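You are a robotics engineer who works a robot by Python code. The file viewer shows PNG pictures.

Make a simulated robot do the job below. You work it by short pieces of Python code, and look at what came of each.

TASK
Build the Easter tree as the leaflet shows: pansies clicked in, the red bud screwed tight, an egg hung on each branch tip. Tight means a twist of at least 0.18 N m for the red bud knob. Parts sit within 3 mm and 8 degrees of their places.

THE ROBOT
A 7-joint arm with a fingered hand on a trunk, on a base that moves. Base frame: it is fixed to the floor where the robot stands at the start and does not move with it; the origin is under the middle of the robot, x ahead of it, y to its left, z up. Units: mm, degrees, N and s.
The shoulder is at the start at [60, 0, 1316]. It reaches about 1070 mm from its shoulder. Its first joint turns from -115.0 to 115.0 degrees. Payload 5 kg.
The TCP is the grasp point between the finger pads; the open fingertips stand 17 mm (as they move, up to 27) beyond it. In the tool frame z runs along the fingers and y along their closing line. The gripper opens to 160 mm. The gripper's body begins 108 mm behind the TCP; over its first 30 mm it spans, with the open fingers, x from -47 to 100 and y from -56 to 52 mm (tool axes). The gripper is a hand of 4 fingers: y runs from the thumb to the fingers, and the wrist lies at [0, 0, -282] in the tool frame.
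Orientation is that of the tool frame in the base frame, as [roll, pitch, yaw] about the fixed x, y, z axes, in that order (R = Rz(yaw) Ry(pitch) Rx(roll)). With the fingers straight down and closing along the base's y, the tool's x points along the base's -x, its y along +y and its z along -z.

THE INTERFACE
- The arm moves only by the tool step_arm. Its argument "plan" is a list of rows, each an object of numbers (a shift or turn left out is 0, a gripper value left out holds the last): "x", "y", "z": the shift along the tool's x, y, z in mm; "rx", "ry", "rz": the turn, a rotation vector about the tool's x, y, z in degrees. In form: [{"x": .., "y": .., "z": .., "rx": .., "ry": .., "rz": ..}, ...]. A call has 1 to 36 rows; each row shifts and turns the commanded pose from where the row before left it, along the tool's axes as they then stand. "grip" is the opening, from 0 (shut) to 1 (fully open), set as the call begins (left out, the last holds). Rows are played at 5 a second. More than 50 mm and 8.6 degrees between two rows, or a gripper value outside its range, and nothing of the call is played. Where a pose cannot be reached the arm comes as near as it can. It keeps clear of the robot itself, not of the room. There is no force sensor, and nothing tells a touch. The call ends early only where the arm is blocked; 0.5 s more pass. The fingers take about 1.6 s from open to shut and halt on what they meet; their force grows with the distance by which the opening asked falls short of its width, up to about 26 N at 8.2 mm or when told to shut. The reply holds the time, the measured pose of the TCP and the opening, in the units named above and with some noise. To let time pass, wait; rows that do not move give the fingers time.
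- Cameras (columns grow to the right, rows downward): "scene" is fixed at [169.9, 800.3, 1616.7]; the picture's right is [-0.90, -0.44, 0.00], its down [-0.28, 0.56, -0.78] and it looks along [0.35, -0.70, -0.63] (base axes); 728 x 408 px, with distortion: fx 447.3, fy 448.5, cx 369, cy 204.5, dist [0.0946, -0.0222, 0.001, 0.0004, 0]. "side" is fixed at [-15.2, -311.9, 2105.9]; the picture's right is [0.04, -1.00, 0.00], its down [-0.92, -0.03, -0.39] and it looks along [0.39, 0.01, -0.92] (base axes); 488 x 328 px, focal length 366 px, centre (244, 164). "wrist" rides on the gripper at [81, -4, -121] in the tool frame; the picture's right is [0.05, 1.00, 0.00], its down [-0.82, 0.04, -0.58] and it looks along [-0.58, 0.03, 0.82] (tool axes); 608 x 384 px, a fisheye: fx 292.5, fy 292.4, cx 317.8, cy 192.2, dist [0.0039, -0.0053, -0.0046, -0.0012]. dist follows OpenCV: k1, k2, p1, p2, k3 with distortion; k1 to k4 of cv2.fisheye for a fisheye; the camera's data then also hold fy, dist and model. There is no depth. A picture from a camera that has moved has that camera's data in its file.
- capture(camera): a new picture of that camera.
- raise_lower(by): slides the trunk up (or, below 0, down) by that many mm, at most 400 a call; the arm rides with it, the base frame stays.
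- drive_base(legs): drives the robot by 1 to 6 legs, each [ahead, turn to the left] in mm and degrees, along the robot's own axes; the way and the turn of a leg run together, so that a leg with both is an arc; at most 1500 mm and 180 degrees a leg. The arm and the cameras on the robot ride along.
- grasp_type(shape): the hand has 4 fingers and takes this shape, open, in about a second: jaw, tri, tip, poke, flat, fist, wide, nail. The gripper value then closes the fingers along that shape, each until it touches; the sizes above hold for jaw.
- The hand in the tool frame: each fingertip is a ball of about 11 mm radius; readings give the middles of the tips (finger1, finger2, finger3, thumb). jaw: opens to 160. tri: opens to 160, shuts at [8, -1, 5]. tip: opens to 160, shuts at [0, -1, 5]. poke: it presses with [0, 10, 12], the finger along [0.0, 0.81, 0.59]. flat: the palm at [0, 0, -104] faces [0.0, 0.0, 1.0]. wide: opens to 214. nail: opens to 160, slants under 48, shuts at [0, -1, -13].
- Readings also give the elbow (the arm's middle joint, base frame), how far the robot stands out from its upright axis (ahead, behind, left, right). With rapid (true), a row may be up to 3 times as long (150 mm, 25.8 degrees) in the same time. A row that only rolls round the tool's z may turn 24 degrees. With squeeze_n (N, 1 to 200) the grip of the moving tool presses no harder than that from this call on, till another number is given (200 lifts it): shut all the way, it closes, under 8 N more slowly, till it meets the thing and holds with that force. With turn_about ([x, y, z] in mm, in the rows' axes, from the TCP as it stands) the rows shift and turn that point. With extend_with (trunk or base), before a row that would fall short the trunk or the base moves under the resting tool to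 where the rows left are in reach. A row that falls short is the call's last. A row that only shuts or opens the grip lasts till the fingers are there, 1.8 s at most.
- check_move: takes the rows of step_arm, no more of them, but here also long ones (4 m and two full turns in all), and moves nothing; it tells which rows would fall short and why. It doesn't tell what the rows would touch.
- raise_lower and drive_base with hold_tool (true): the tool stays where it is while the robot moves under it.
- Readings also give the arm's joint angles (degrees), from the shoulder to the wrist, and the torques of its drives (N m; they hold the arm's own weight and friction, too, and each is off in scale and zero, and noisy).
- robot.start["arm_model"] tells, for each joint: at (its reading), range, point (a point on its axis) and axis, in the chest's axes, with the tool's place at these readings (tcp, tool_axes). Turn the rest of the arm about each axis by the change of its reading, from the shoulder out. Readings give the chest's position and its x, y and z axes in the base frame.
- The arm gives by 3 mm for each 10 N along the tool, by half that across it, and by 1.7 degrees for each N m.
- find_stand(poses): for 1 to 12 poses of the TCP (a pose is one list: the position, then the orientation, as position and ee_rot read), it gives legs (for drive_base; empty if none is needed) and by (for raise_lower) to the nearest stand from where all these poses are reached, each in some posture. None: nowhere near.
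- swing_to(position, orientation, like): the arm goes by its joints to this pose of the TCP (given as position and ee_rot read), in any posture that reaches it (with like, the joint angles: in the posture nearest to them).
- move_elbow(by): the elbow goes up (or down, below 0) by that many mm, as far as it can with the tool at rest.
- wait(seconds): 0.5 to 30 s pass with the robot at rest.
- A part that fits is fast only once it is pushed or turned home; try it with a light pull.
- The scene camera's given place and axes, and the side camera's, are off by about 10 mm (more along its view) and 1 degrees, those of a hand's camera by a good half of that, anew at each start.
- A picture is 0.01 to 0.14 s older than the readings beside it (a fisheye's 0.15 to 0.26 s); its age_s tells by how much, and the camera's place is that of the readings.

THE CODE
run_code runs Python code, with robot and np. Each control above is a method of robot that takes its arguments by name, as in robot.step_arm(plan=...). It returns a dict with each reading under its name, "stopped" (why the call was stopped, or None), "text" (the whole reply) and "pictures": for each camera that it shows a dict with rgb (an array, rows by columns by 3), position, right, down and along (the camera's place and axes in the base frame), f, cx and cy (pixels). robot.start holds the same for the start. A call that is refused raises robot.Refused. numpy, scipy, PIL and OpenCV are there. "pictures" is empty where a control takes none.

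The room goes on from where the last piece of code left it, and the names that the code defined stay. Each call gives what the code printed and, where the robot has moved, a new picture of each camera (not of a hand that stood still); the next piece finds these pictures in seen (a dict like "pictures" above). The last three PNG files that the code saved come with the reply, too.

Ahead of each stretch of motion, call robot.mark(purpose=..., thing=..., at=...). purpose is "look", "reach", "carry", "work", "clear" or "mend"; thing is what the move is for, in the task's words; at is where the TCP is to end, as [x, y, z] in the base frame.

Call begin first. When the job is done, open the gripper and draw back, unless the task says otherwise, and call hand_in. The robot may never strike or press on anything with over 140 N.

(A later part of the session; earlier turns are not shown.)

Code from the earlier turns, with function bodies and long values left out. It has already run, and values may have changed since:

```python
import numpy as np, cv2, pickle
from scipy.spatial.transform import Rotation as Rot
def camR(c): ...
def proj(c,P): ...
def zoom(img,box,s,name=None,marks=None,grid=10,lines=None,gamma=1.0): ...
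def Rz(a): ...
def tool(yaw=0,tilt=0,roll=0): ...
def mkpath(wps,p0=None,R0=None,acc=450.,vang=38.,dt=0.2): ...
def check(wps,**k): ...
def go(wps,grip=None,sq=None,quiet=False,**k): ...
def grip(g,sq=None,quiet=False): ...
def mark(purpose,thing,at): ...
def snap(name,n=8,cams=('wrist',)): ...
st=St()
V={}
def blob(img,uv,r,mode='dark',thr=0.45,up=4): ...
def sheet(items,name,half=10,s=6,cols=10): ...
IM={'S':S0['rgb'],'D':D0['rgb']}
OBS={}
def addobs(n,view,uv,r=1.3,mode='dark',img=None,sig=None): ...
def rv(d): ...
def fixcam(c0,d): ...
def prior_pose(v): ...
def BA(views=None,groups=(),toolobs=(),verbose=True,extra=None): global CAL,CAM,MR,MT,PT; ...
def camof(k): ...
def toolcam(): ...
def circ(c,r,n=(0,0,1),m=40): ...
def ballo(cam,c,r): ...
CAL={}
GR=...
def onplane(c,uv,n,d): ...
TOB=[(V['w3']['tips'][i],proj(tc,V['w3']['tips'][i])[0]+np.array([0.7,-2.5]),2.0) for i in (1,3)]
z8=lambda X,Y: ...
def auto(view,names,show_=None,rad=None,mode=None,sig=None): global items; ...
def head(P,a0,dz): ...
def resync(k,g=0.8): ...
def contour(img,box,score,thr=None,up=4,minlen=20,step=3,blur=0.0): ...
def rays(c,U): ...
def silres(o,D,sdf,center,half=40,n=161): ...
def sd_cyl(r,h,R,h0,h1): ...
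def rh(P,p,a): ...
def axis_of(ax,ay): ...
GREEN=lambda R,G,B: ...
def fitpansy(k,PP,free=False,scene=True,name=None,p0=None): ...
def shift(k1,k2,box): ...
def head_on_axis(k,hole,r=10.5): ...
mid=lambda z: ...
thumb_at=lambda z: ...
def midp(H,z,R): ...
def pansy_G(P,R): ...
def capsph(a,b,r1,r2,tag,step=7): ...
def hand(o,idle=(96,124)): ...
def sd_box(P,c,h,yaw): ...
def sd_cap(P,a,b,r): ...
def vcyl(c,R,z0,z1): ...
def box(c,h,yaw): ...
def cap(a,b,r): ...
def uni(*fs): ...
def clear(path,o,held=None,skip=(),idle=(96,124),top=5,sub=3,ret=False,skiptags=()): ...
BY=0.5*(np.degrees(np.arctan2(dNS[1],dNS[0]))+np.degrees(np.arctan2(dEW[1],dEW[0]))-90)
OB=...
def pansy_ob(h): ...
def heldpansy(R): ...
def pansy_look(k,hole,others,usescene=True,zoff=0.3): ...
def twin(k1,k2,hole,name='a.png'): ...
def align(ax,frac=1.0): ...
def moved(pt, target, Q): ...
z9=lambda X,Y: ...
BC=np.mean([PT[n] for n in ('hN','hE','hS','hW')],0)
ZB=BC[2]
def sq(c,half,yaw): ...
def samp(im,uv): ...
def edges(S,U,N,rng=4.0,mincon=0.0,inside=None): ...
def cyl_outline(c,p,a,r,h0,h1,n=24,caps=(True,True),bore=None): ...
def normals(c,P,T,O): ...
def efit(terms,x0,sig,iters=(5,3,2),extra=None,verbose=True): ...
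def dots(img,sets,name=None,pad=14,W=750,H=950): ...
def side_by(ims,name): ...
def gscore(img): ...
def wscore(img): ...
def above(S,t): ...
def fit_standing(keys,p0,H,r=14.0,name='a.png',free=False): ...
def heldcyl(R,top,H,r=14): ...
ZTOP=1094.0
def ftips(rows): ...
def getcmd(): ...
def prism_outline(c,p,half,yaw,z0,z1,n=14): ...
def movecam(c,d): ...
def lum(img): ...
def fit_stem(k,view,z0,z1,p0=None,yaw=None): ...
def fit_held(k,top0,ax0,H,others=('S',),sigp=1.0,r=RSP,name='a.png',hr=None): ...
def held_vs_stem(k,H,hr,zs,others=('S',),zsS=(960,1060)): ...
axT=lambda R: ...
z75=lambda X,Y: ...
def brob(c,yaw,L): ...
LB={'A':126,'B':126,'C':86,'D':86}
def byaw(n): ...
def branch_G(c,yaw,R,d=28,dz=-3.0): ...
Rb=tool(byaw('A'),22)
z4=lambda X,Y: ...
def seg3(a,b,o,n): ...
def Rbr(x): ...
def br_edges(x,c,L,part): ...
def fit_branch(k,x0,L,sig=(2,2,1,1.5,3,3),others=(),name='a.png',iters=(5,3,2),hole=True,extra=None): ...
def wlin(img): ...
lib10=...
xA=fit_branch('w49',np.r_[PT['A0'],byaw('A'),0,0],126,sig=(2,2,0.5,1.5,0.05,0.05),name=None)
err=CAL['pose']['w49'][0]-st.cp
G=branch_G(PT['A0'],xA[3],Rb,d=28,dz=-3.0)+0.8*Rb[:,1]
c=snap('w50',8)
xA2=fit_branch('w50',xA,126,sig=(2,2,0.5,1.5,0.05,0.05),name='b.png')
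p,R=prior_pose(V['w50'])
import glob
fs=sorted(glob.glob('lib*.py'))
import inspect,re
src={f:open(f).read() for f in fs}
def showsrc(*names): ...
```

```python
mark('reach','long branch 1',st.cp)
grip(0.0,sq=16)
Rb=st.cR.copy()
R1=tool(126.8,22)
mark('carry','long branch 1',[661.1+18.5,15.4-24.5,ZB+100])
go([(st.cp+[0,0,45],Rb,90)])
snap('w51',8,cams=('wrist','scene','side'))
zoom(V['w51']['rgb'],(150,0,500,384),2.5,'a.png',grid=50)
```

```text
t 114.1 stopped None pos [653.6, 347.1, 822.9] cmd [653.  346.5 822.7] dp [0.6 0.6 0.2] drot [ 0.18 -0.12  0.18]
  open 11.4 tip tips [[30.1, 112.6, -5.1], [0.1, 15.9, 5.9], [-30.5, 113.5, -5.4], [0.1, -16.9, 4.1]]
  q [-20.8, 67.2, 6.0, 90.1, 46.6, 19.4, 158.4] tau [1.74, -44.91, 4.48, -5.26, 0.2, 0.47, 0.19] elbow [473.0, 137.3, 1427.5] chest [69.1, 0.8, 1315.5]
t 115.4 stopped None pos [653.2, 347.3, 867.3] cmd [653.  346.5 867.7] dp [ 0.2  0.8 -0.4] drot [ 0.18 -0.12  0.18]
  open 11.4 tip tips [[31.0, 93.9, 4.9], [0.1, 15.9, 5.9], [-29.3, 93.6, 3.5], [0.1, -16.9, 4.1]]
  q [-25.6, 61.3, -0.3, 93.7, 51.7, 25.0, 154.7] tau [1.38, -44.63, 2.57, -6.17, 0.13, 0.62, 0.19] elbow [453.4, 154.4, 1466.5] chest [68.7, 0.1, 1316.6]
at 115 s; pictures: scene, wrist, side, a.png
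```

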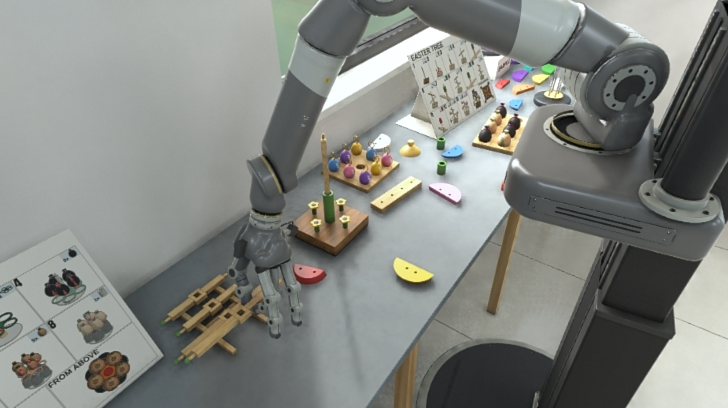

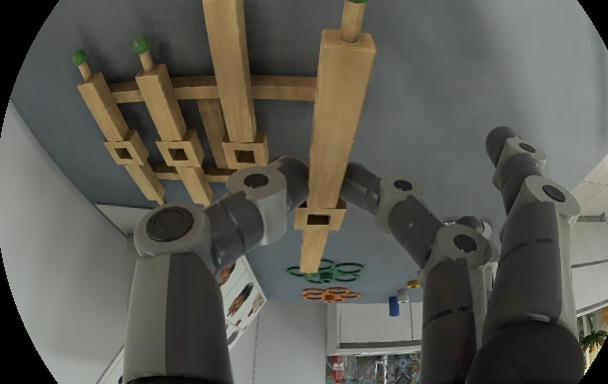

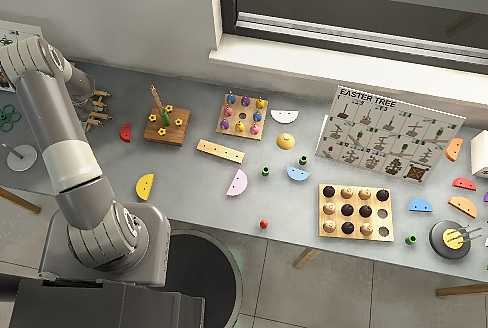

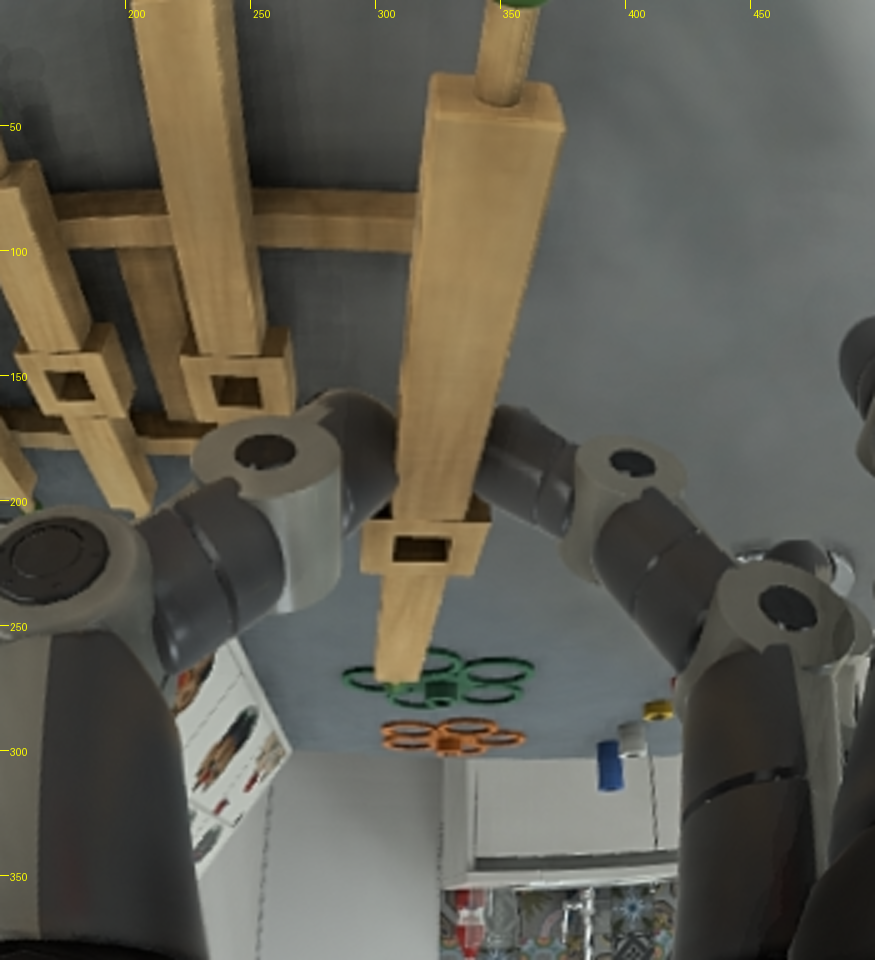

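```python
OB.pop('brA',None)
p50,R50=prior_pose(V['w50']); 
c50=camof('w50'); 
p51,R51=prior_pose(V['w51'])
x0=np.r_[xA2[:3]+(p51-p50),xA2[3:]]
xA3=fit_branch('w51',x0,126,sig=(2,2,2,2,4,4),iters=(7,5,3,2))
def inhand(k,x):
    c=camof(k); R=camR(c).T@MR; p=c['position']-R@MT
    return R.T@(x[:3]-p),R.T@Rbr(x)
hA,RA=inhand('w51',xA3); print(hA,inhand('w50',xA2)[0]); print(RA.round(3))
```

```text
fit [658.18 377.91 868.37  78.93  -0.78  -1.08] sd [0.05 0.39 0.2  0.03 0.1  0.29] [(89, 0.17), (22, 0.09)]
[-29.99302059   0.17727563  11.45209261] [-30.31243715  -0.7124242   12.33802725]
[[-0.921 -0.018 -0.389]
 [-0.026  0.999  0.017]
 [ 0.389  0.026 -0.921]]
at 115 s; pictures: a.png
```

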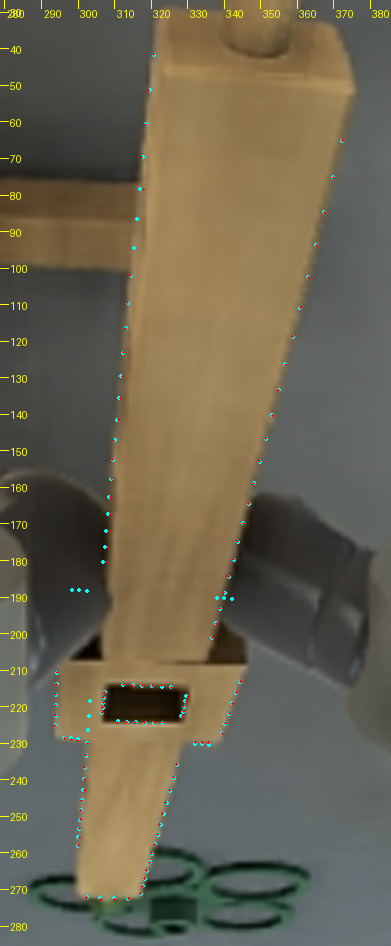

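```python
def br_pose(h,Rin,hub,yaw):
    R=Rz(yaw)@Rin.T; return np.array(hub,float)-R@h,R
def heldbr(h,Rin,L):
    s=np.linspace(-L,L,int(2*L/8)); P=np.array([h+Rin@np.array([a,0,-6]) for a in s]); r=np.where(np.abs(s)<18,15,np.where(np.abs(s)<L-18,10,5.)); return P,r
Y1=BY+135; print(BY,Y1,BC,ZB,ZTOP)
Ph,Rh=br_pose(hA,RA,[BC[0],BC[1],ZTOP+12+10],Y1)
Pf,_=br_pose(hA,RA,[BC[0],BC[1],ZB+100],Y1)
print(Ph,Pf)
Rm=tool(95,22)
wps=[([650,300,1060],Rm,200,90),(Ph+[-3,110,22],tool(118,22),200,50),(Ph,Rh,150)]
path=mkpath(wps); clear(path,11,held=heldbr(hA,RA,126)); check(wps+[(Pf,Rh,100)])
clear(mkpath([(Pf,Rh,100)],p0=Ph,R0=Rh),23)
```

```text
-8.149785231664453 126.85021476833555 [661.13912699  15.37282688 835.36877015] 835.3687701467843 1094.0
[ 681.17652746   -9.68652025 1114.86208968] [681.17652746  -9.68652025 934.23085983]
clear [(1.0, 'stem', 'held', np.float64(1.0)), (22.7, 'leaflet2', 'held', np.float64(0.0)), (34.4, 'brB', 'ttip', np.float64(0.0)), (40.5, 'rails', 'held', np.float64(0.0)), (42.3, 'table', 'idle30', np.float64(0.0))]
26 rows: every row is in reach
fingertips at the last pose, as now bent (base frame): [[623.0, -89.0, 919.0], [667.0, -19.0, 928.0], [590.0, -46.0, 943.0], [694.0, 1.0, 929.0]]
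clear [(13.0, 'trunk', 'ftip', np.float64(1.0)), (17.4, 'stem', 'ttip', np.float64(0.15)), (51.2, 'panhN', 'ttip', np.float64(1.0)), (52.2, 'panhE', 'ftip', np.float64(1.0)), (70.2, 'panhW', 'ttip', np.float64(1.0))]
at 115 s; pictures: scene, wrist, side
```

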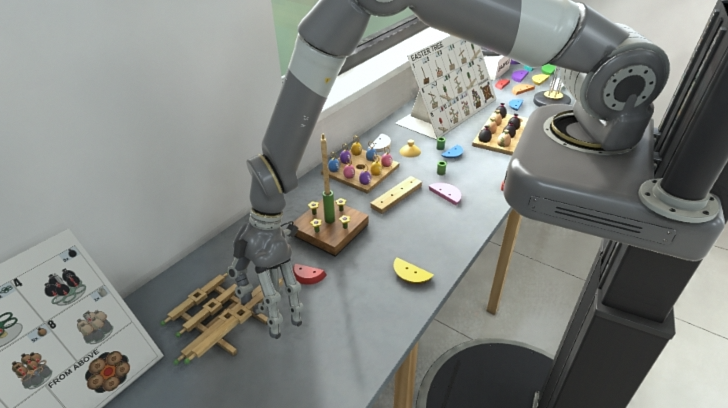

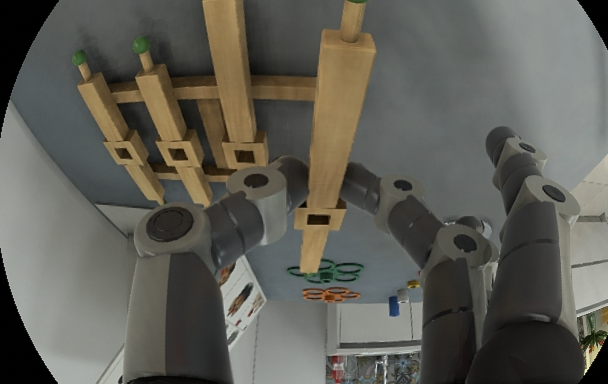

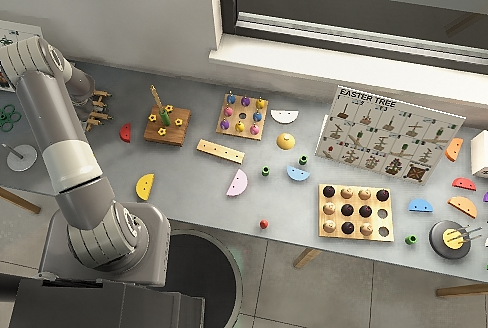

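```python
mark('carry','long branch 1',Pf)
go(wps)
snap('w52',8,cams=('wrist','scene','side'))
zoom(V['w52']['rgb'],(150,0,500,384),2.5,'a.png',grid=50)
zoom(V['w52_scene']['rgb'],(240,60,420,260),5,'b.png',grid=20)
zoom(V['w52_side']['rgb'],(100,40,240,160),7,'c.png',grid=20)
```

```text
t 118.9 stopped None pos [679.2, -10.3, 1114.5] cmd [ 681.2   -9.7 1114.9] dp [-2.  -0.6 -0.4] drot [ 0.11 -0.01 -0.18]
  open 11.4 tip tips [[31.0, 93.9, 4.9], [0.1, 15.9, 5.9], [-29.3, 93.6, 3.5], [0.1, -16.9, 4.1]]
  q [3.5, 42.5, -7.8, 84.1, -4.7, 86.9, 97.2] tau [1.39, -43.14, 0.91, -8.32, 0.37, 0.81, 0.25] elbow [420.4, -21.0, 1574.3] chest [69.5, -0.4, 1315.8]
at 119 s; pictures: scene, wrist, side, a.png, b.png, c.png
```

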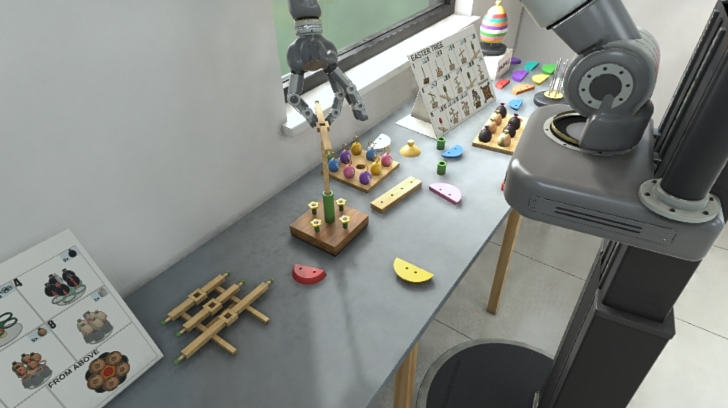

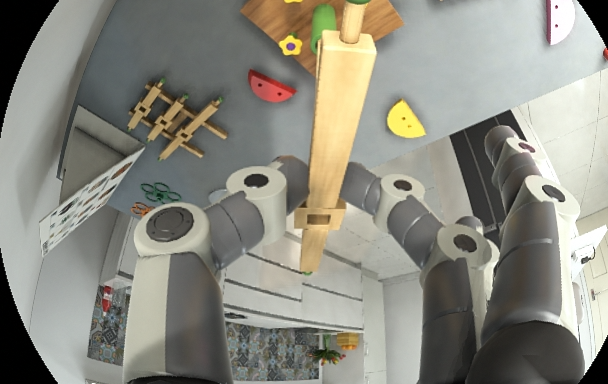

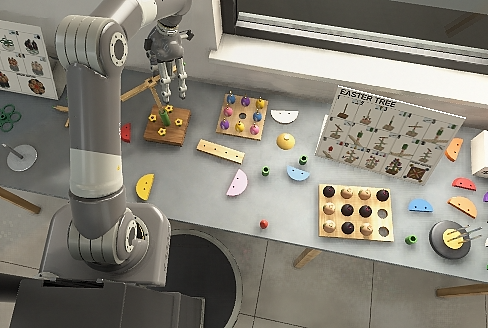

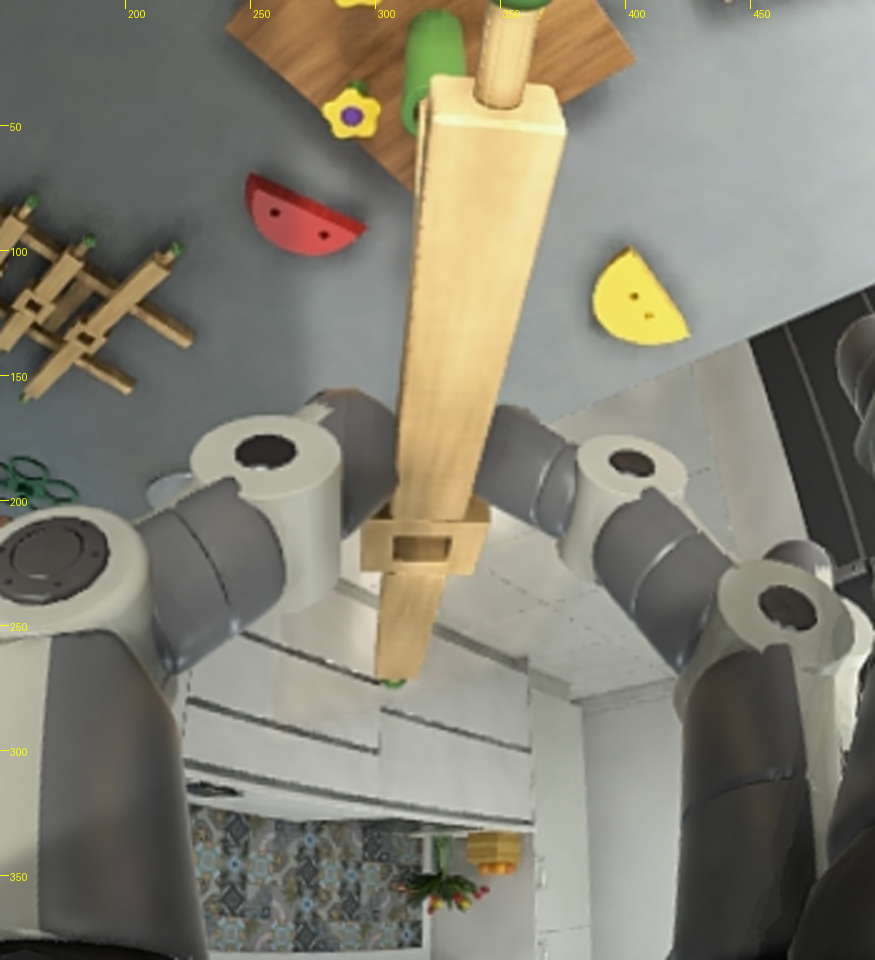

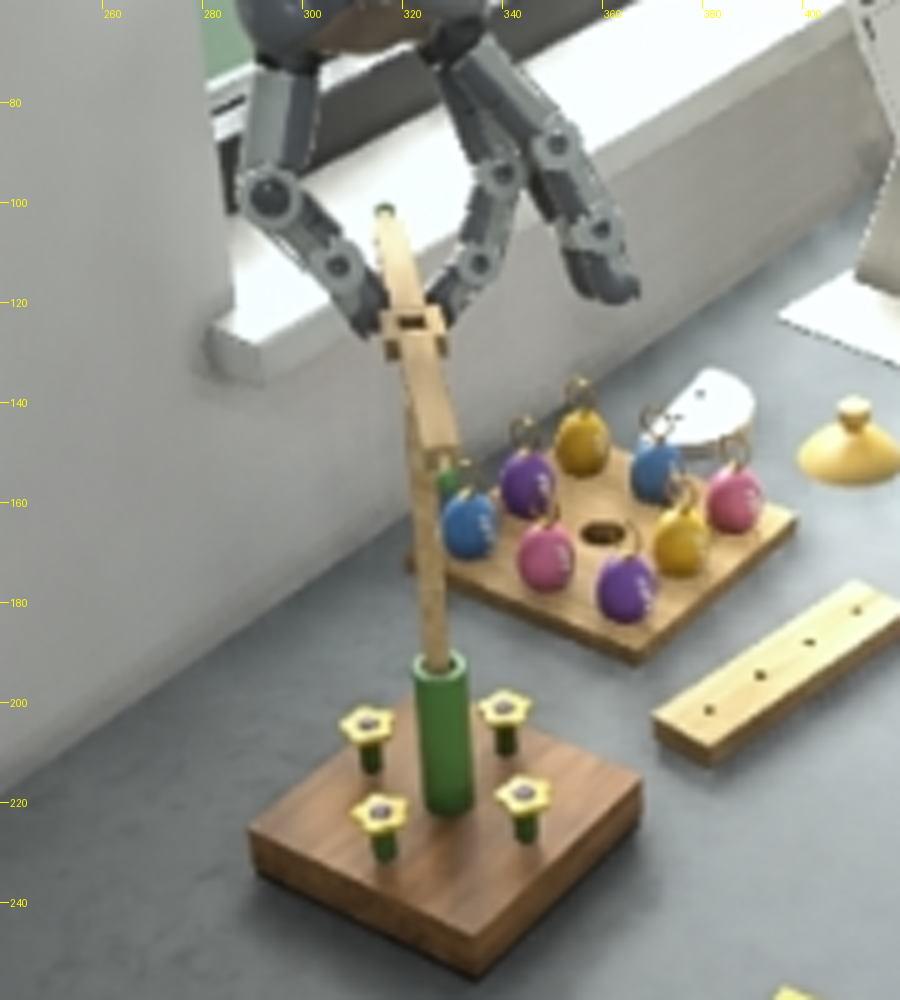

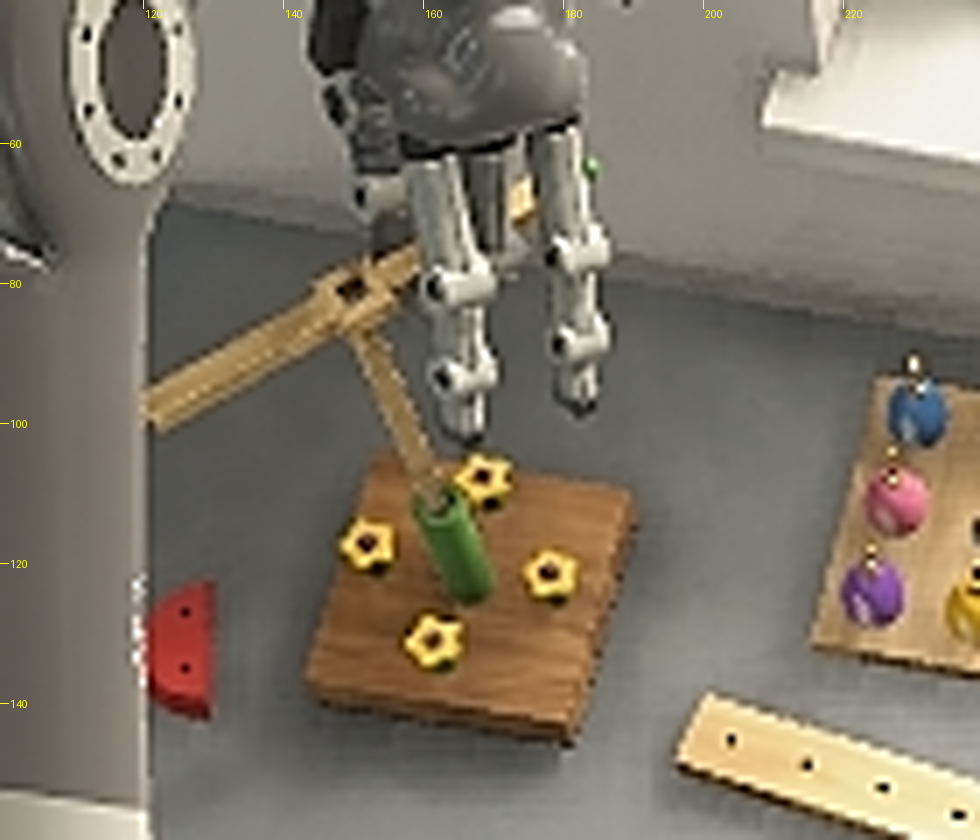

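```python
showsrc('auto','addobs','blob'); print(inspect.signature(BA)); print(list(PT.keys()))
c=camof('w52'); p,R=prior_pose(V['w52']); hub=p+R@hA; print('pred hub',hub.round(2),(hub[:2]-BC[:2]).round(2))
x0=np.r_[hub,Y1,0,0]
xA4=fit_branch('w52',x0,126,sig=(1,1,1,1,2,2),iters=(3,2),name=None,hole=False); print(inhand('w52',xA4)[0])
def brlines(x,L):
    R=Rbr(x); f=lambda P:x[:3]+np.array(P,float)@R.T; E=L-18; h=6.45
    return [f([(-h,-h,0),(h,-h,0),(h,h,0),(-h,h,0),(-h,-h,0)]),f([(-E,-8,0),(-14,-8,0),(-14,-14,0),(14,-14,0),(14,-8,0),(E,-8,0),(E,8,0),(14,8,0),(14,14,0),(-14,14,0),(-14,8,0),(-E,8,0),(-E,-8,0)])]
def stemlines(z0,z1): 
    return [np.array([np.r_[BC[:2],0]+Rz(BY+45)@[a*6,b*6,0]+[0,0,z] for z in np.linspace(z0,z1,8)]) for a,b in [(1,1),(1,-1),(-1,1),(-1,-1)]]
side_by([zoom(V['w52_scene']['rgb'],(305,100,345,200),10,lines=[proj(CAM['S'],l) for l in brlines(xA4,126)+stemlines(930,1079)]),zoom(V['w52_side']['rgb'],(125,65,175,115),20,lines=[proj(CAM['D'],l) for l in brlines(xA4,126)+stemlines(930,1079)])],'a.png')
nm=[n for n in PT if n in('rd1','rd2','hN','hW','hE','hS','pk1','pk2')]
zoom(V['w52']['rgb'],(220,0,608,150),4,'b.png',marks=proj(c,[PT[n] for n in nm]),lines=[proj(c,l) for l in stemlines(930,1079)],grid=20)
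```

```text
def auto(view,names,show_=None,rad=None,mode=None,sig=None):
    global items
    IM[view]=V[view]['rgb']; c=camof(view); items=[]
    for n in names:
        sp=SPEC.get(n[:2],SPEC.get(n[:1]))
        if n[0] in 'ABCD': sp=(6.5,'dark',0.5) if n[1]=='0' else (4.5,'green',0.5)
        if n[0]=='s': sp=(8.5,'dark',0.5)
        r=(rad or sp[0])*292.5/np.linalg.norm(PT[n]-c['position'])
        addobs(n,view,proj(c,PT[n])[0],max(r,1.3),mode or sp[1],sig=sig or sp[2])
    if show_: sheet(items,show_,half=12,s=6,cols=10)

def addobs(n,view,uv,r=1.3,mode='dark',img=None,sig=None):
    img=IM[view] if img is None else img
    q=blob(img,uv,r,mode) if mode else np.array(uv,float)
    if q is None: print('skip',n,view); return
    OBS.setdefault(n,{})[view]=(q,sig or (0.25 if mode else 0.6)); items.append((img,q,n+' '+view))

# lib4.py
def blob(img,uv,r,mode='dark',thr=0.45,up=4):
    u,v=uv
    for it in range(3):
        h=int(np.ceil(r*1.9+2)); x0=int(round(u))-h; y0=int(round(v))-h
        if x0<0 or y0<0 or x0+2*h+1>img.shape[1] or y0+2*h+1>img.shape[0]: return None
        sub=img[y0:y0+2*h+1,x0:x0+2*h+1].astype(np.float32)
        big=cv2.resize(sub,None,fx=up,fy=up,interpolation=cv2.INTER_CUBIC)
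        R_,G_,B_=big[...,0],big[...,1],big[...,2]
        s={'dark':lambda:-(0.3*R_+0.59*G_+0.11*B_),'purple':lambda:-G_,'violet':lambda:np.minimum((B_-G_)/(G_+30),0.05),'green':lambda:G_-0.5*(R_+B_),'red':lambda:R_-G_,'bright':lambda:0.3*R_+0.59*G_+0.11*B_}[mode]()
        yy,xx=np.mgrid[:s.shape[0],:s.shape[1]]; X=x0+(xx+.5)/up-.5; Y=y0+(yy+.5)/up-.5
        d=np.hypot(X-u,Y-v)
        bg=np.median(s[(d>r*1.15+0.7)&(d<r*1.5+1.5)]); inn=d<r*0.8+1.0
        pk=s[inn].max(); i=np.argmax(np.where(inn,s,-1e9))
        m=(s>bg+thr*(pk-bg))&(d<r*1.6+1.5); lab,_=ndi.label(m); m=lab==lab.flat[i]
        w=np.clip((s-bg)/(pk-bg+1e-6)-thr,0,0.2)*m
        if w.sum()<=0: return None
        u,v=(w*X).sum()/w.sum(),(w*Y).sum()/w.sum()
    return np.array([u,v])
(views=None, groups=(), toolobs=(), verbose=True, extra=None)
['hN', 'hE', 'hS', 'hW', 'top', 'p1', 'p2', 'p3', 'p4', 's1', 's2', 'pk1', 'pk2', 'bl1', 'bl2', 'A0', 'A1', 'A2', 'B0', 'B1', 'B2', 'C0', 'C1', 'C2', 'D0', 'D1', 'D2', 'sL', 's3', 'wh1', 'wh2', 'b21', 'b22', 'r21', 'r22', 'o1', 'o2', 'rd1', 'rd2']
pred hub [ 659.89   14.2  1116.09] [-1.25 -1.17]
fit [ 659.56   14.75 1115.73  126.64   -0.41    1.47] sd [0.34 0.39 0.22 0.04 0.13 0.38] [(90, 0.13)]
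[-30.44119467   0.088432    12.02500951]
at 119 s; pictures: a.png, b.png
```

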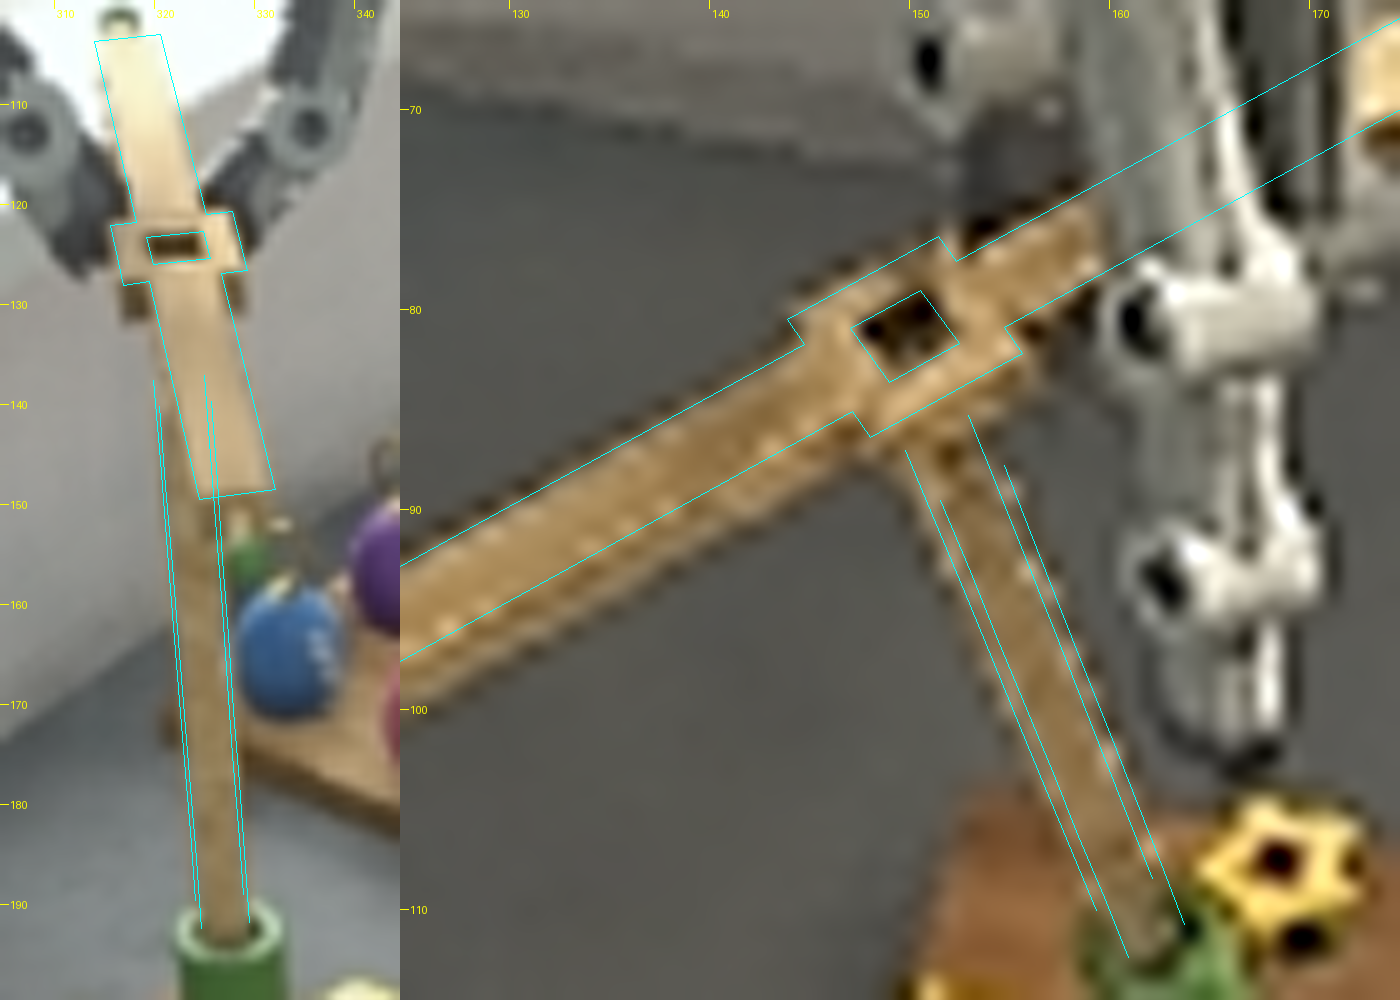

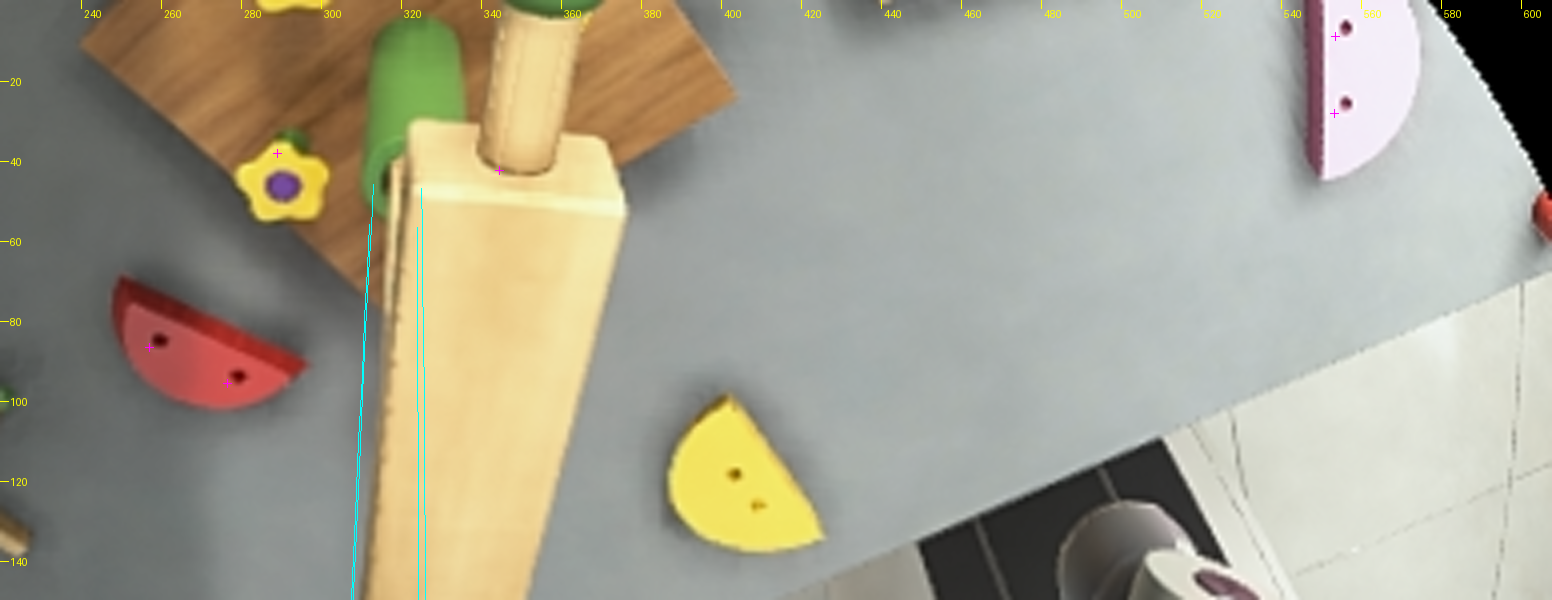

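```python
print(GR, TOB if len(str(TOB))<300 else len(TOB)); print({n:len(o) for n,o in OBS.items()})
IM['w52']=V['w52']['rgb']; items=[]
c=camof('w52')
for n in ['pk1','pk2','rd1','rd2','B0','C0','D0']:
    print(n,proj(c,PT[n])[0].round(1))
```

```text
[['hN', 'hE', 'hS', 'hW'], ['p1', 'p2', 'p3', 'p4'], ['s1', 's2', 's3'], ['A0', 'B0', 'C0', 'D0'], ['A1', 'A2', 'B1', 'B2', 'C1', 'C2', 'D1', 'D2'], ['pk1', 'pk2'], ['bl1', 'bl2'], ['wh1', 'wh2']] [(array([ 1. , 34.2,  5.8]), array([387.13725457, 184.50884857]), 2.0), (array([ -0.2, -36.7,   4.3]), array([250.17730243, 180.4054939 ]), 2.0)]
{'hN': 5, 'hE': 6, 'hS': 9, 'hW': 4, 'top': 2, 'p1': 6, 'p2': 7, 'p3': 7, 'p4': 7, 's1': 5, 's2': 5, 'pk1': 9, 'pk2': 9, 'bl1': 5, 'bl2': 4, 'A0': 4, 'A1': 2, 'A2': 2, 'B0': 3, 'B1': 2, 'B2': 3, 'C0': 4, 'C1': 2, 'C2': 4, 'D0': 6, 'D1': 2, 'D2': 6, 'sL': 6, 's3': 3, 'wh1': 4, 'wh2': 4, 'b21': 3, 'b22': 3, 'r21': 3, 'r22': 3, 'o1': 2, 'o2': 2, 'rd1': 11, 'rd2': 12}
pk1 [553.4   8.8]
pk2 [553.3  27.9]
rd1 [256.9  86.5]
rd2 [276.5  95.4]
B0 [182.  136.3]
C0 [161.4 123.2]
D0 [140.5 110.1]
at 119 s; pictures: none, as the robot has not moved
```

```python
items=[]
for n,uv,r in [('pk1',(556,6.5),1.5),('pk2',(556,25.3),1.5),('rd1',(259.5,84.5),1.8),('rd2',(279,93.6),1.8),('B0',(184.5,134.5),2.8),('C0',(163.5,121.5),2.6),('D0',(143,108.5),2.4)]:
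    addobs(n,'w52',uv,r,'dark',sig=0.3 if n[0] in 'pr' else 0.6)
sheet(items,'a.png',half=12,s=6,cols=10)
BA(groups=GR,toolobs=TOB,verbose=False)
c=camof('w52'); R=camR(c).T@MR; p=c['position']-R@MT
print(p.round(2),(p-st.cp).round(2),np.degrees(Rot.from_matrix(R@st.cR.T).as_rotvec()).round(2))
for n in ['pk1','pk2','rd1','rd2','B0','C0','D0']:
    print(n,(proj(c,PT[n])[0]-OBS[n]['w52'][0]).round(2))
xA4=fit_branch('w52',np.r_[p+R@hA,Y1,0,0],126,sig=(.5,.5,.5,1,2,2),iters=(3,2),name=None,hole=False); print(inhand('w52',xA4)[0], xA4[:2]-BC[:2], np.mean([PT[n] for n in GR[0]],0))
side_by([zoom(V['w52']['rgb'],(280,0,380,150),6,lines=[proj(c,l) for l in stemlines(930,1079)],grid=20)],'b.png')
for vw,k,r in (('S','w52_scene',2.2),('D','w52_side',1.8)):
    u=proj(CAM[vw],xA4[:3])[0]; print(vw,u.round(2),blob(V[k]['rgb'],u,r,'dark').round(2))
```

```text
cost 106.4 n 302 mount [  79.79   -6.22 -119.21] [ 0.34  0.5  -0.67] sd [0.34 0.29 0.7  0.05 0.05 0.04]
[ 679.97   -8.86 1115.26] [-1.2   0.83  0.4 ] [ 0.29 -0.04 -0.4 ]
pk1 [-0.23  0.4 ]
pk2 [-0.27  0.6 ]
rd1 [-0.38  0.06]
rd2 [-0.5   0.01]
B0 [ 0.05 -0.05]
C0 [ 0.22 -0.1 ]
D0 [ 0.19 -0.21]
fit [ 660.06   16.54 1116.08  126.29   -0.11    1.27] sd [0.26 0.31 0.18 0.04 0.13 0.35] [(90, 0.15)]
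[-30.00182202   0.08037746  11.92160053] [-1.07593796  1.16799085] [661.21385693  15.182733   834.99636789]
S [321.86 124.62] [321.8  124.07]
D [149.13  81.16] [149.86  80.76]
at 119 s; pictures: a.png, b.png
```

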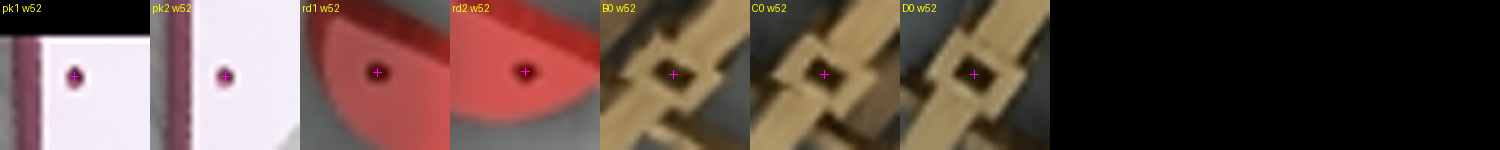

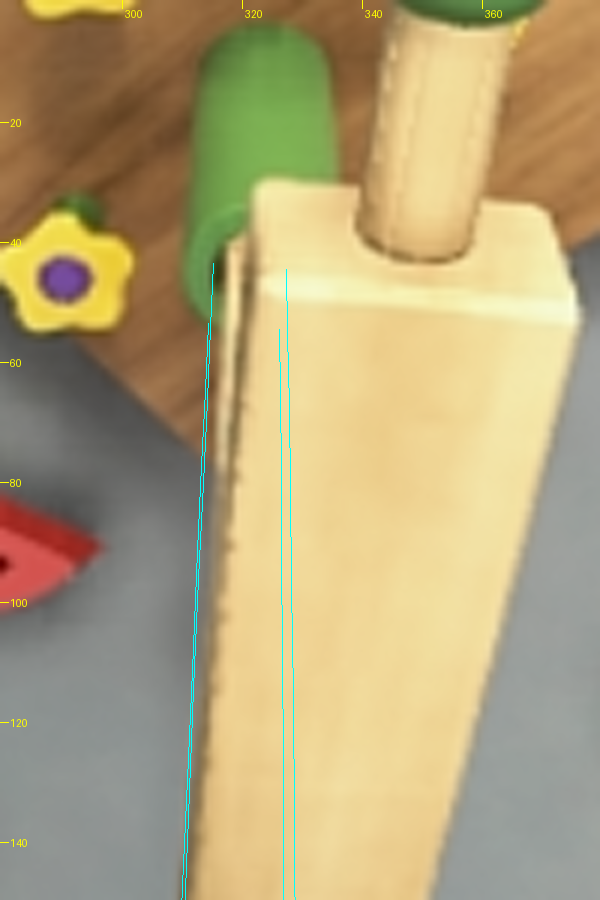

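```python
def baselines():
    P=[np.r_[BC[:2],ZB]+Rz(BY)@[a*76,b*76,0] for a,b in [(1,1),(1,-1),(-1,-1),(-1,1),(1,1)]]
    return [np.linspace(P[i],P[i+1],15) for i in range(4)]
def ring(c0,r,n=40): t=np.linspace(0,2*np.pi,n); return np.array(c0)+r*np.c_[np.cos(t),np.sin(t),0*t]
Ls=baselines()+[ring(np.r_[BC[:2],ZB+88],13.6),ring(np.r_[BC[:2],ZB],13.6)]
heads=[PT[n]+[0,0,30] for n in GR[0]]
zoom(V['w52']['rgb'],(230,0,420,110),8,'a.png',lines=[proj(c,l) for l in Ls],marks=proj(c,heads),grid=20)
side_by([zoom(V['w52_scene']['rgb'],(285,180,375,260),9,lines=[proj(CAM['S'],l) for l in Ls],marks=proj(CAM['S'],heads)),zoom(V['w52_side']['rgb'],(138,98,196,150),13,lines=[proj(CAM['D'],l) for l in Ls],marks=proj(CAM['D'],heads))],'b.png')
```

```text
at 119 s; pictures: a.png, b.png
```

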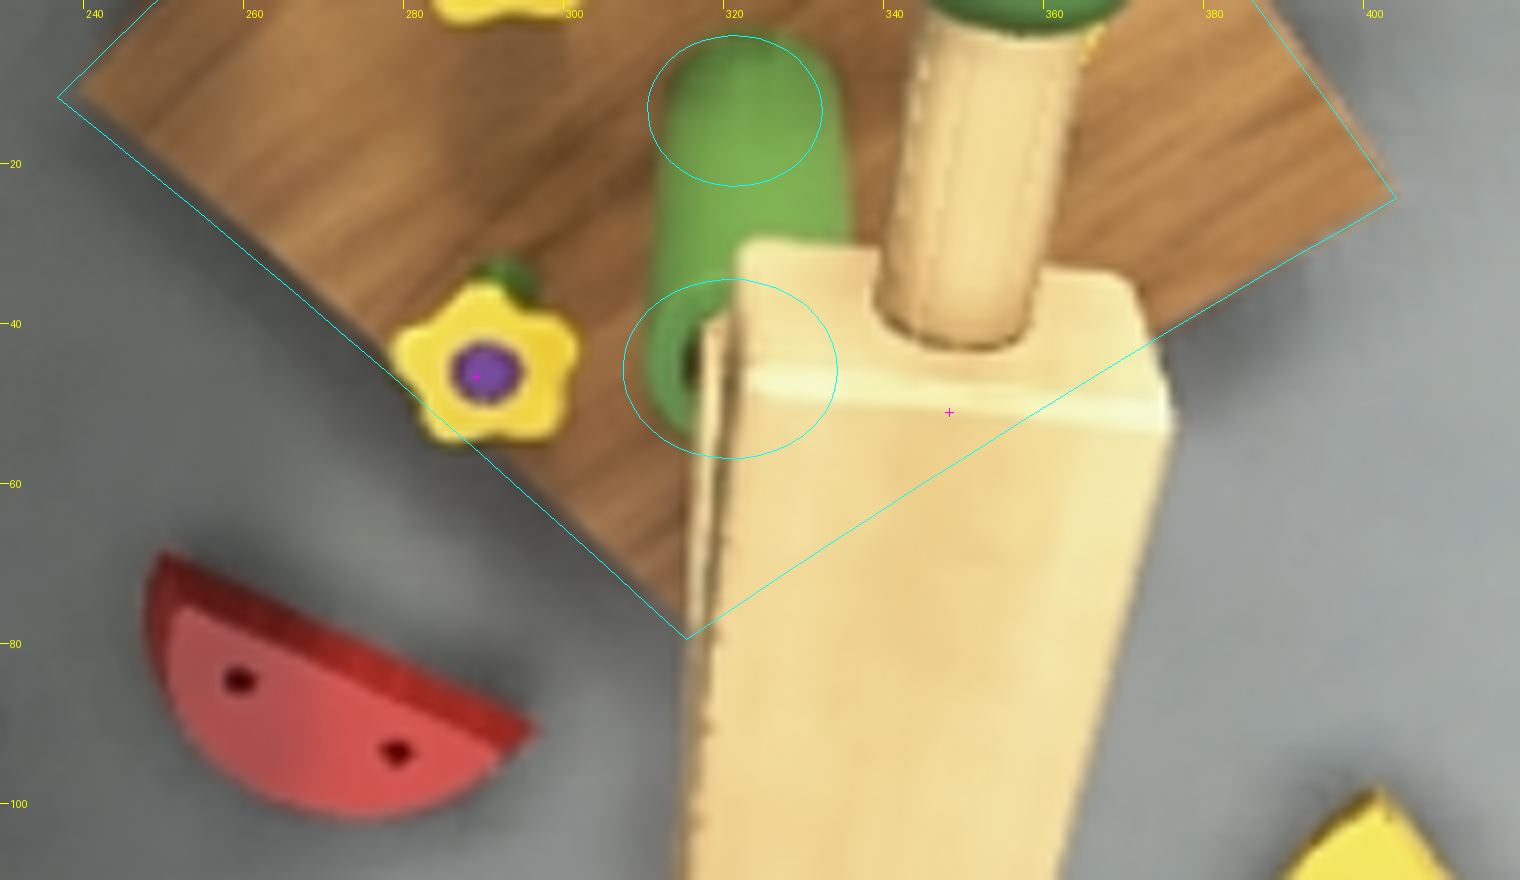

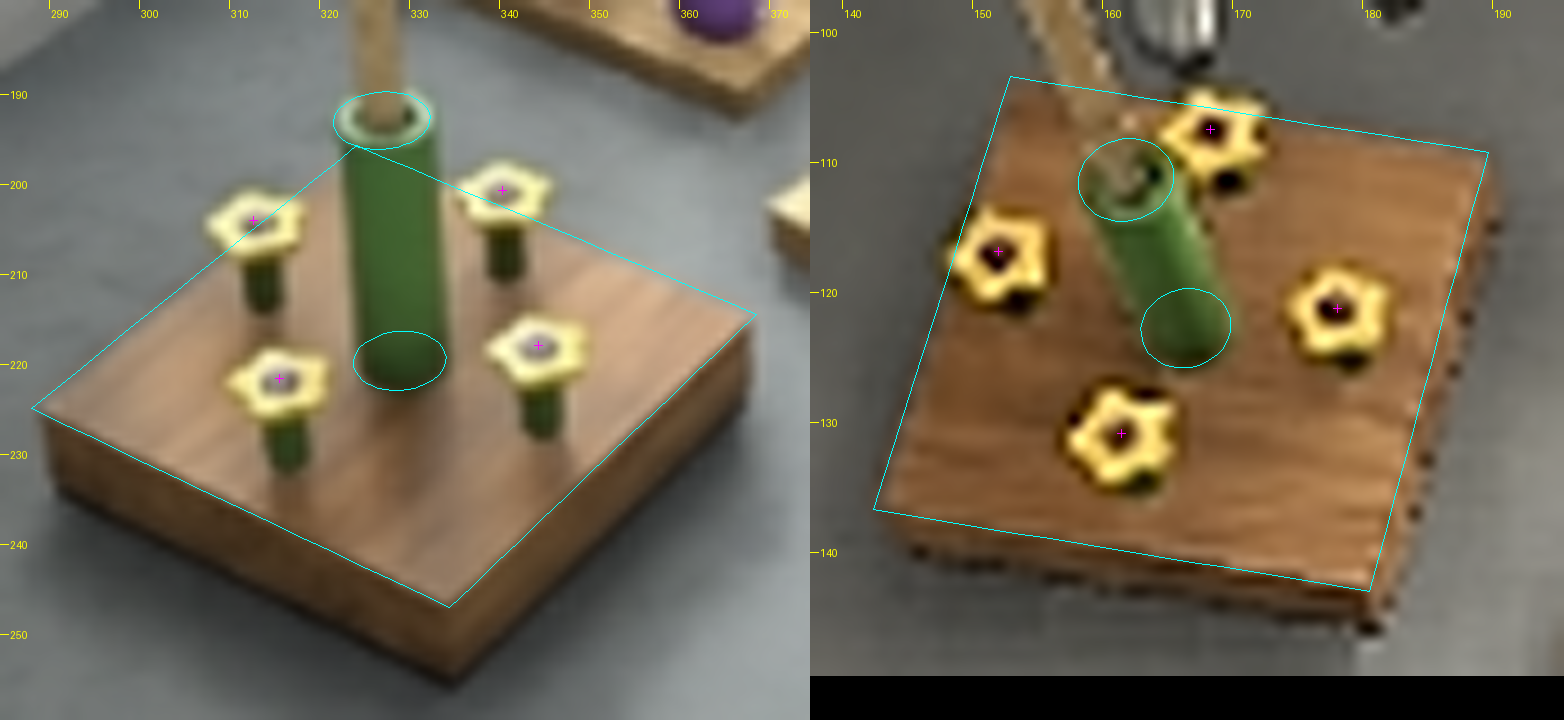

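```python
Q=Rz(0.3)
p_,R_=moved(xA4[:3],xA4[:3]+[0.3,0,1090-1116],Q)
go([(p_,R_,45)])
snap('w53',8,cams=('wrist','scene','side'))
p,R=prior_pose(V['w53']); hub=p+R@hA; print('pred hub',hub.round(2),(hub[:2]-BC[:2]).round(2))
zoom(V['w53']['rgb'],(280,170,360,250),12,'a.png',grid=10)
zoom(V['w53']['rgb'],(230,0,420,190),5,'b.png',grid=20)
```

```text
t 120.0 stopped None pos [682.0, -9.4, 1089.2] cmd [ 681.6   -9.6 1088.9] dp [0.4 0.2 0.3] drot [ 0.03 -0.07  0.03]
  open 11.4 tip tips [[31.0, 93.9, 4.9], [0.1, 15.9, 5.9], [-29.3, 93.6, 3.5], [0.1, -16.9, 4.1]]
  q [3.3, 44.8, -7.8, 84.3, -3.2, 84.0, 97.3] tau [1.39, -43.94, 0.91, -8.24, 0.2, 0.89, 0.19] elbow [428.3, -21.8, 1560.9] chest [69.6, -0.3, 1315.8]
pred hub [ 660.87   15.22 1089.64] [-0.27 -0.15]
at 120 s; pictures: scene, wrist, side, a.png, b.png
```

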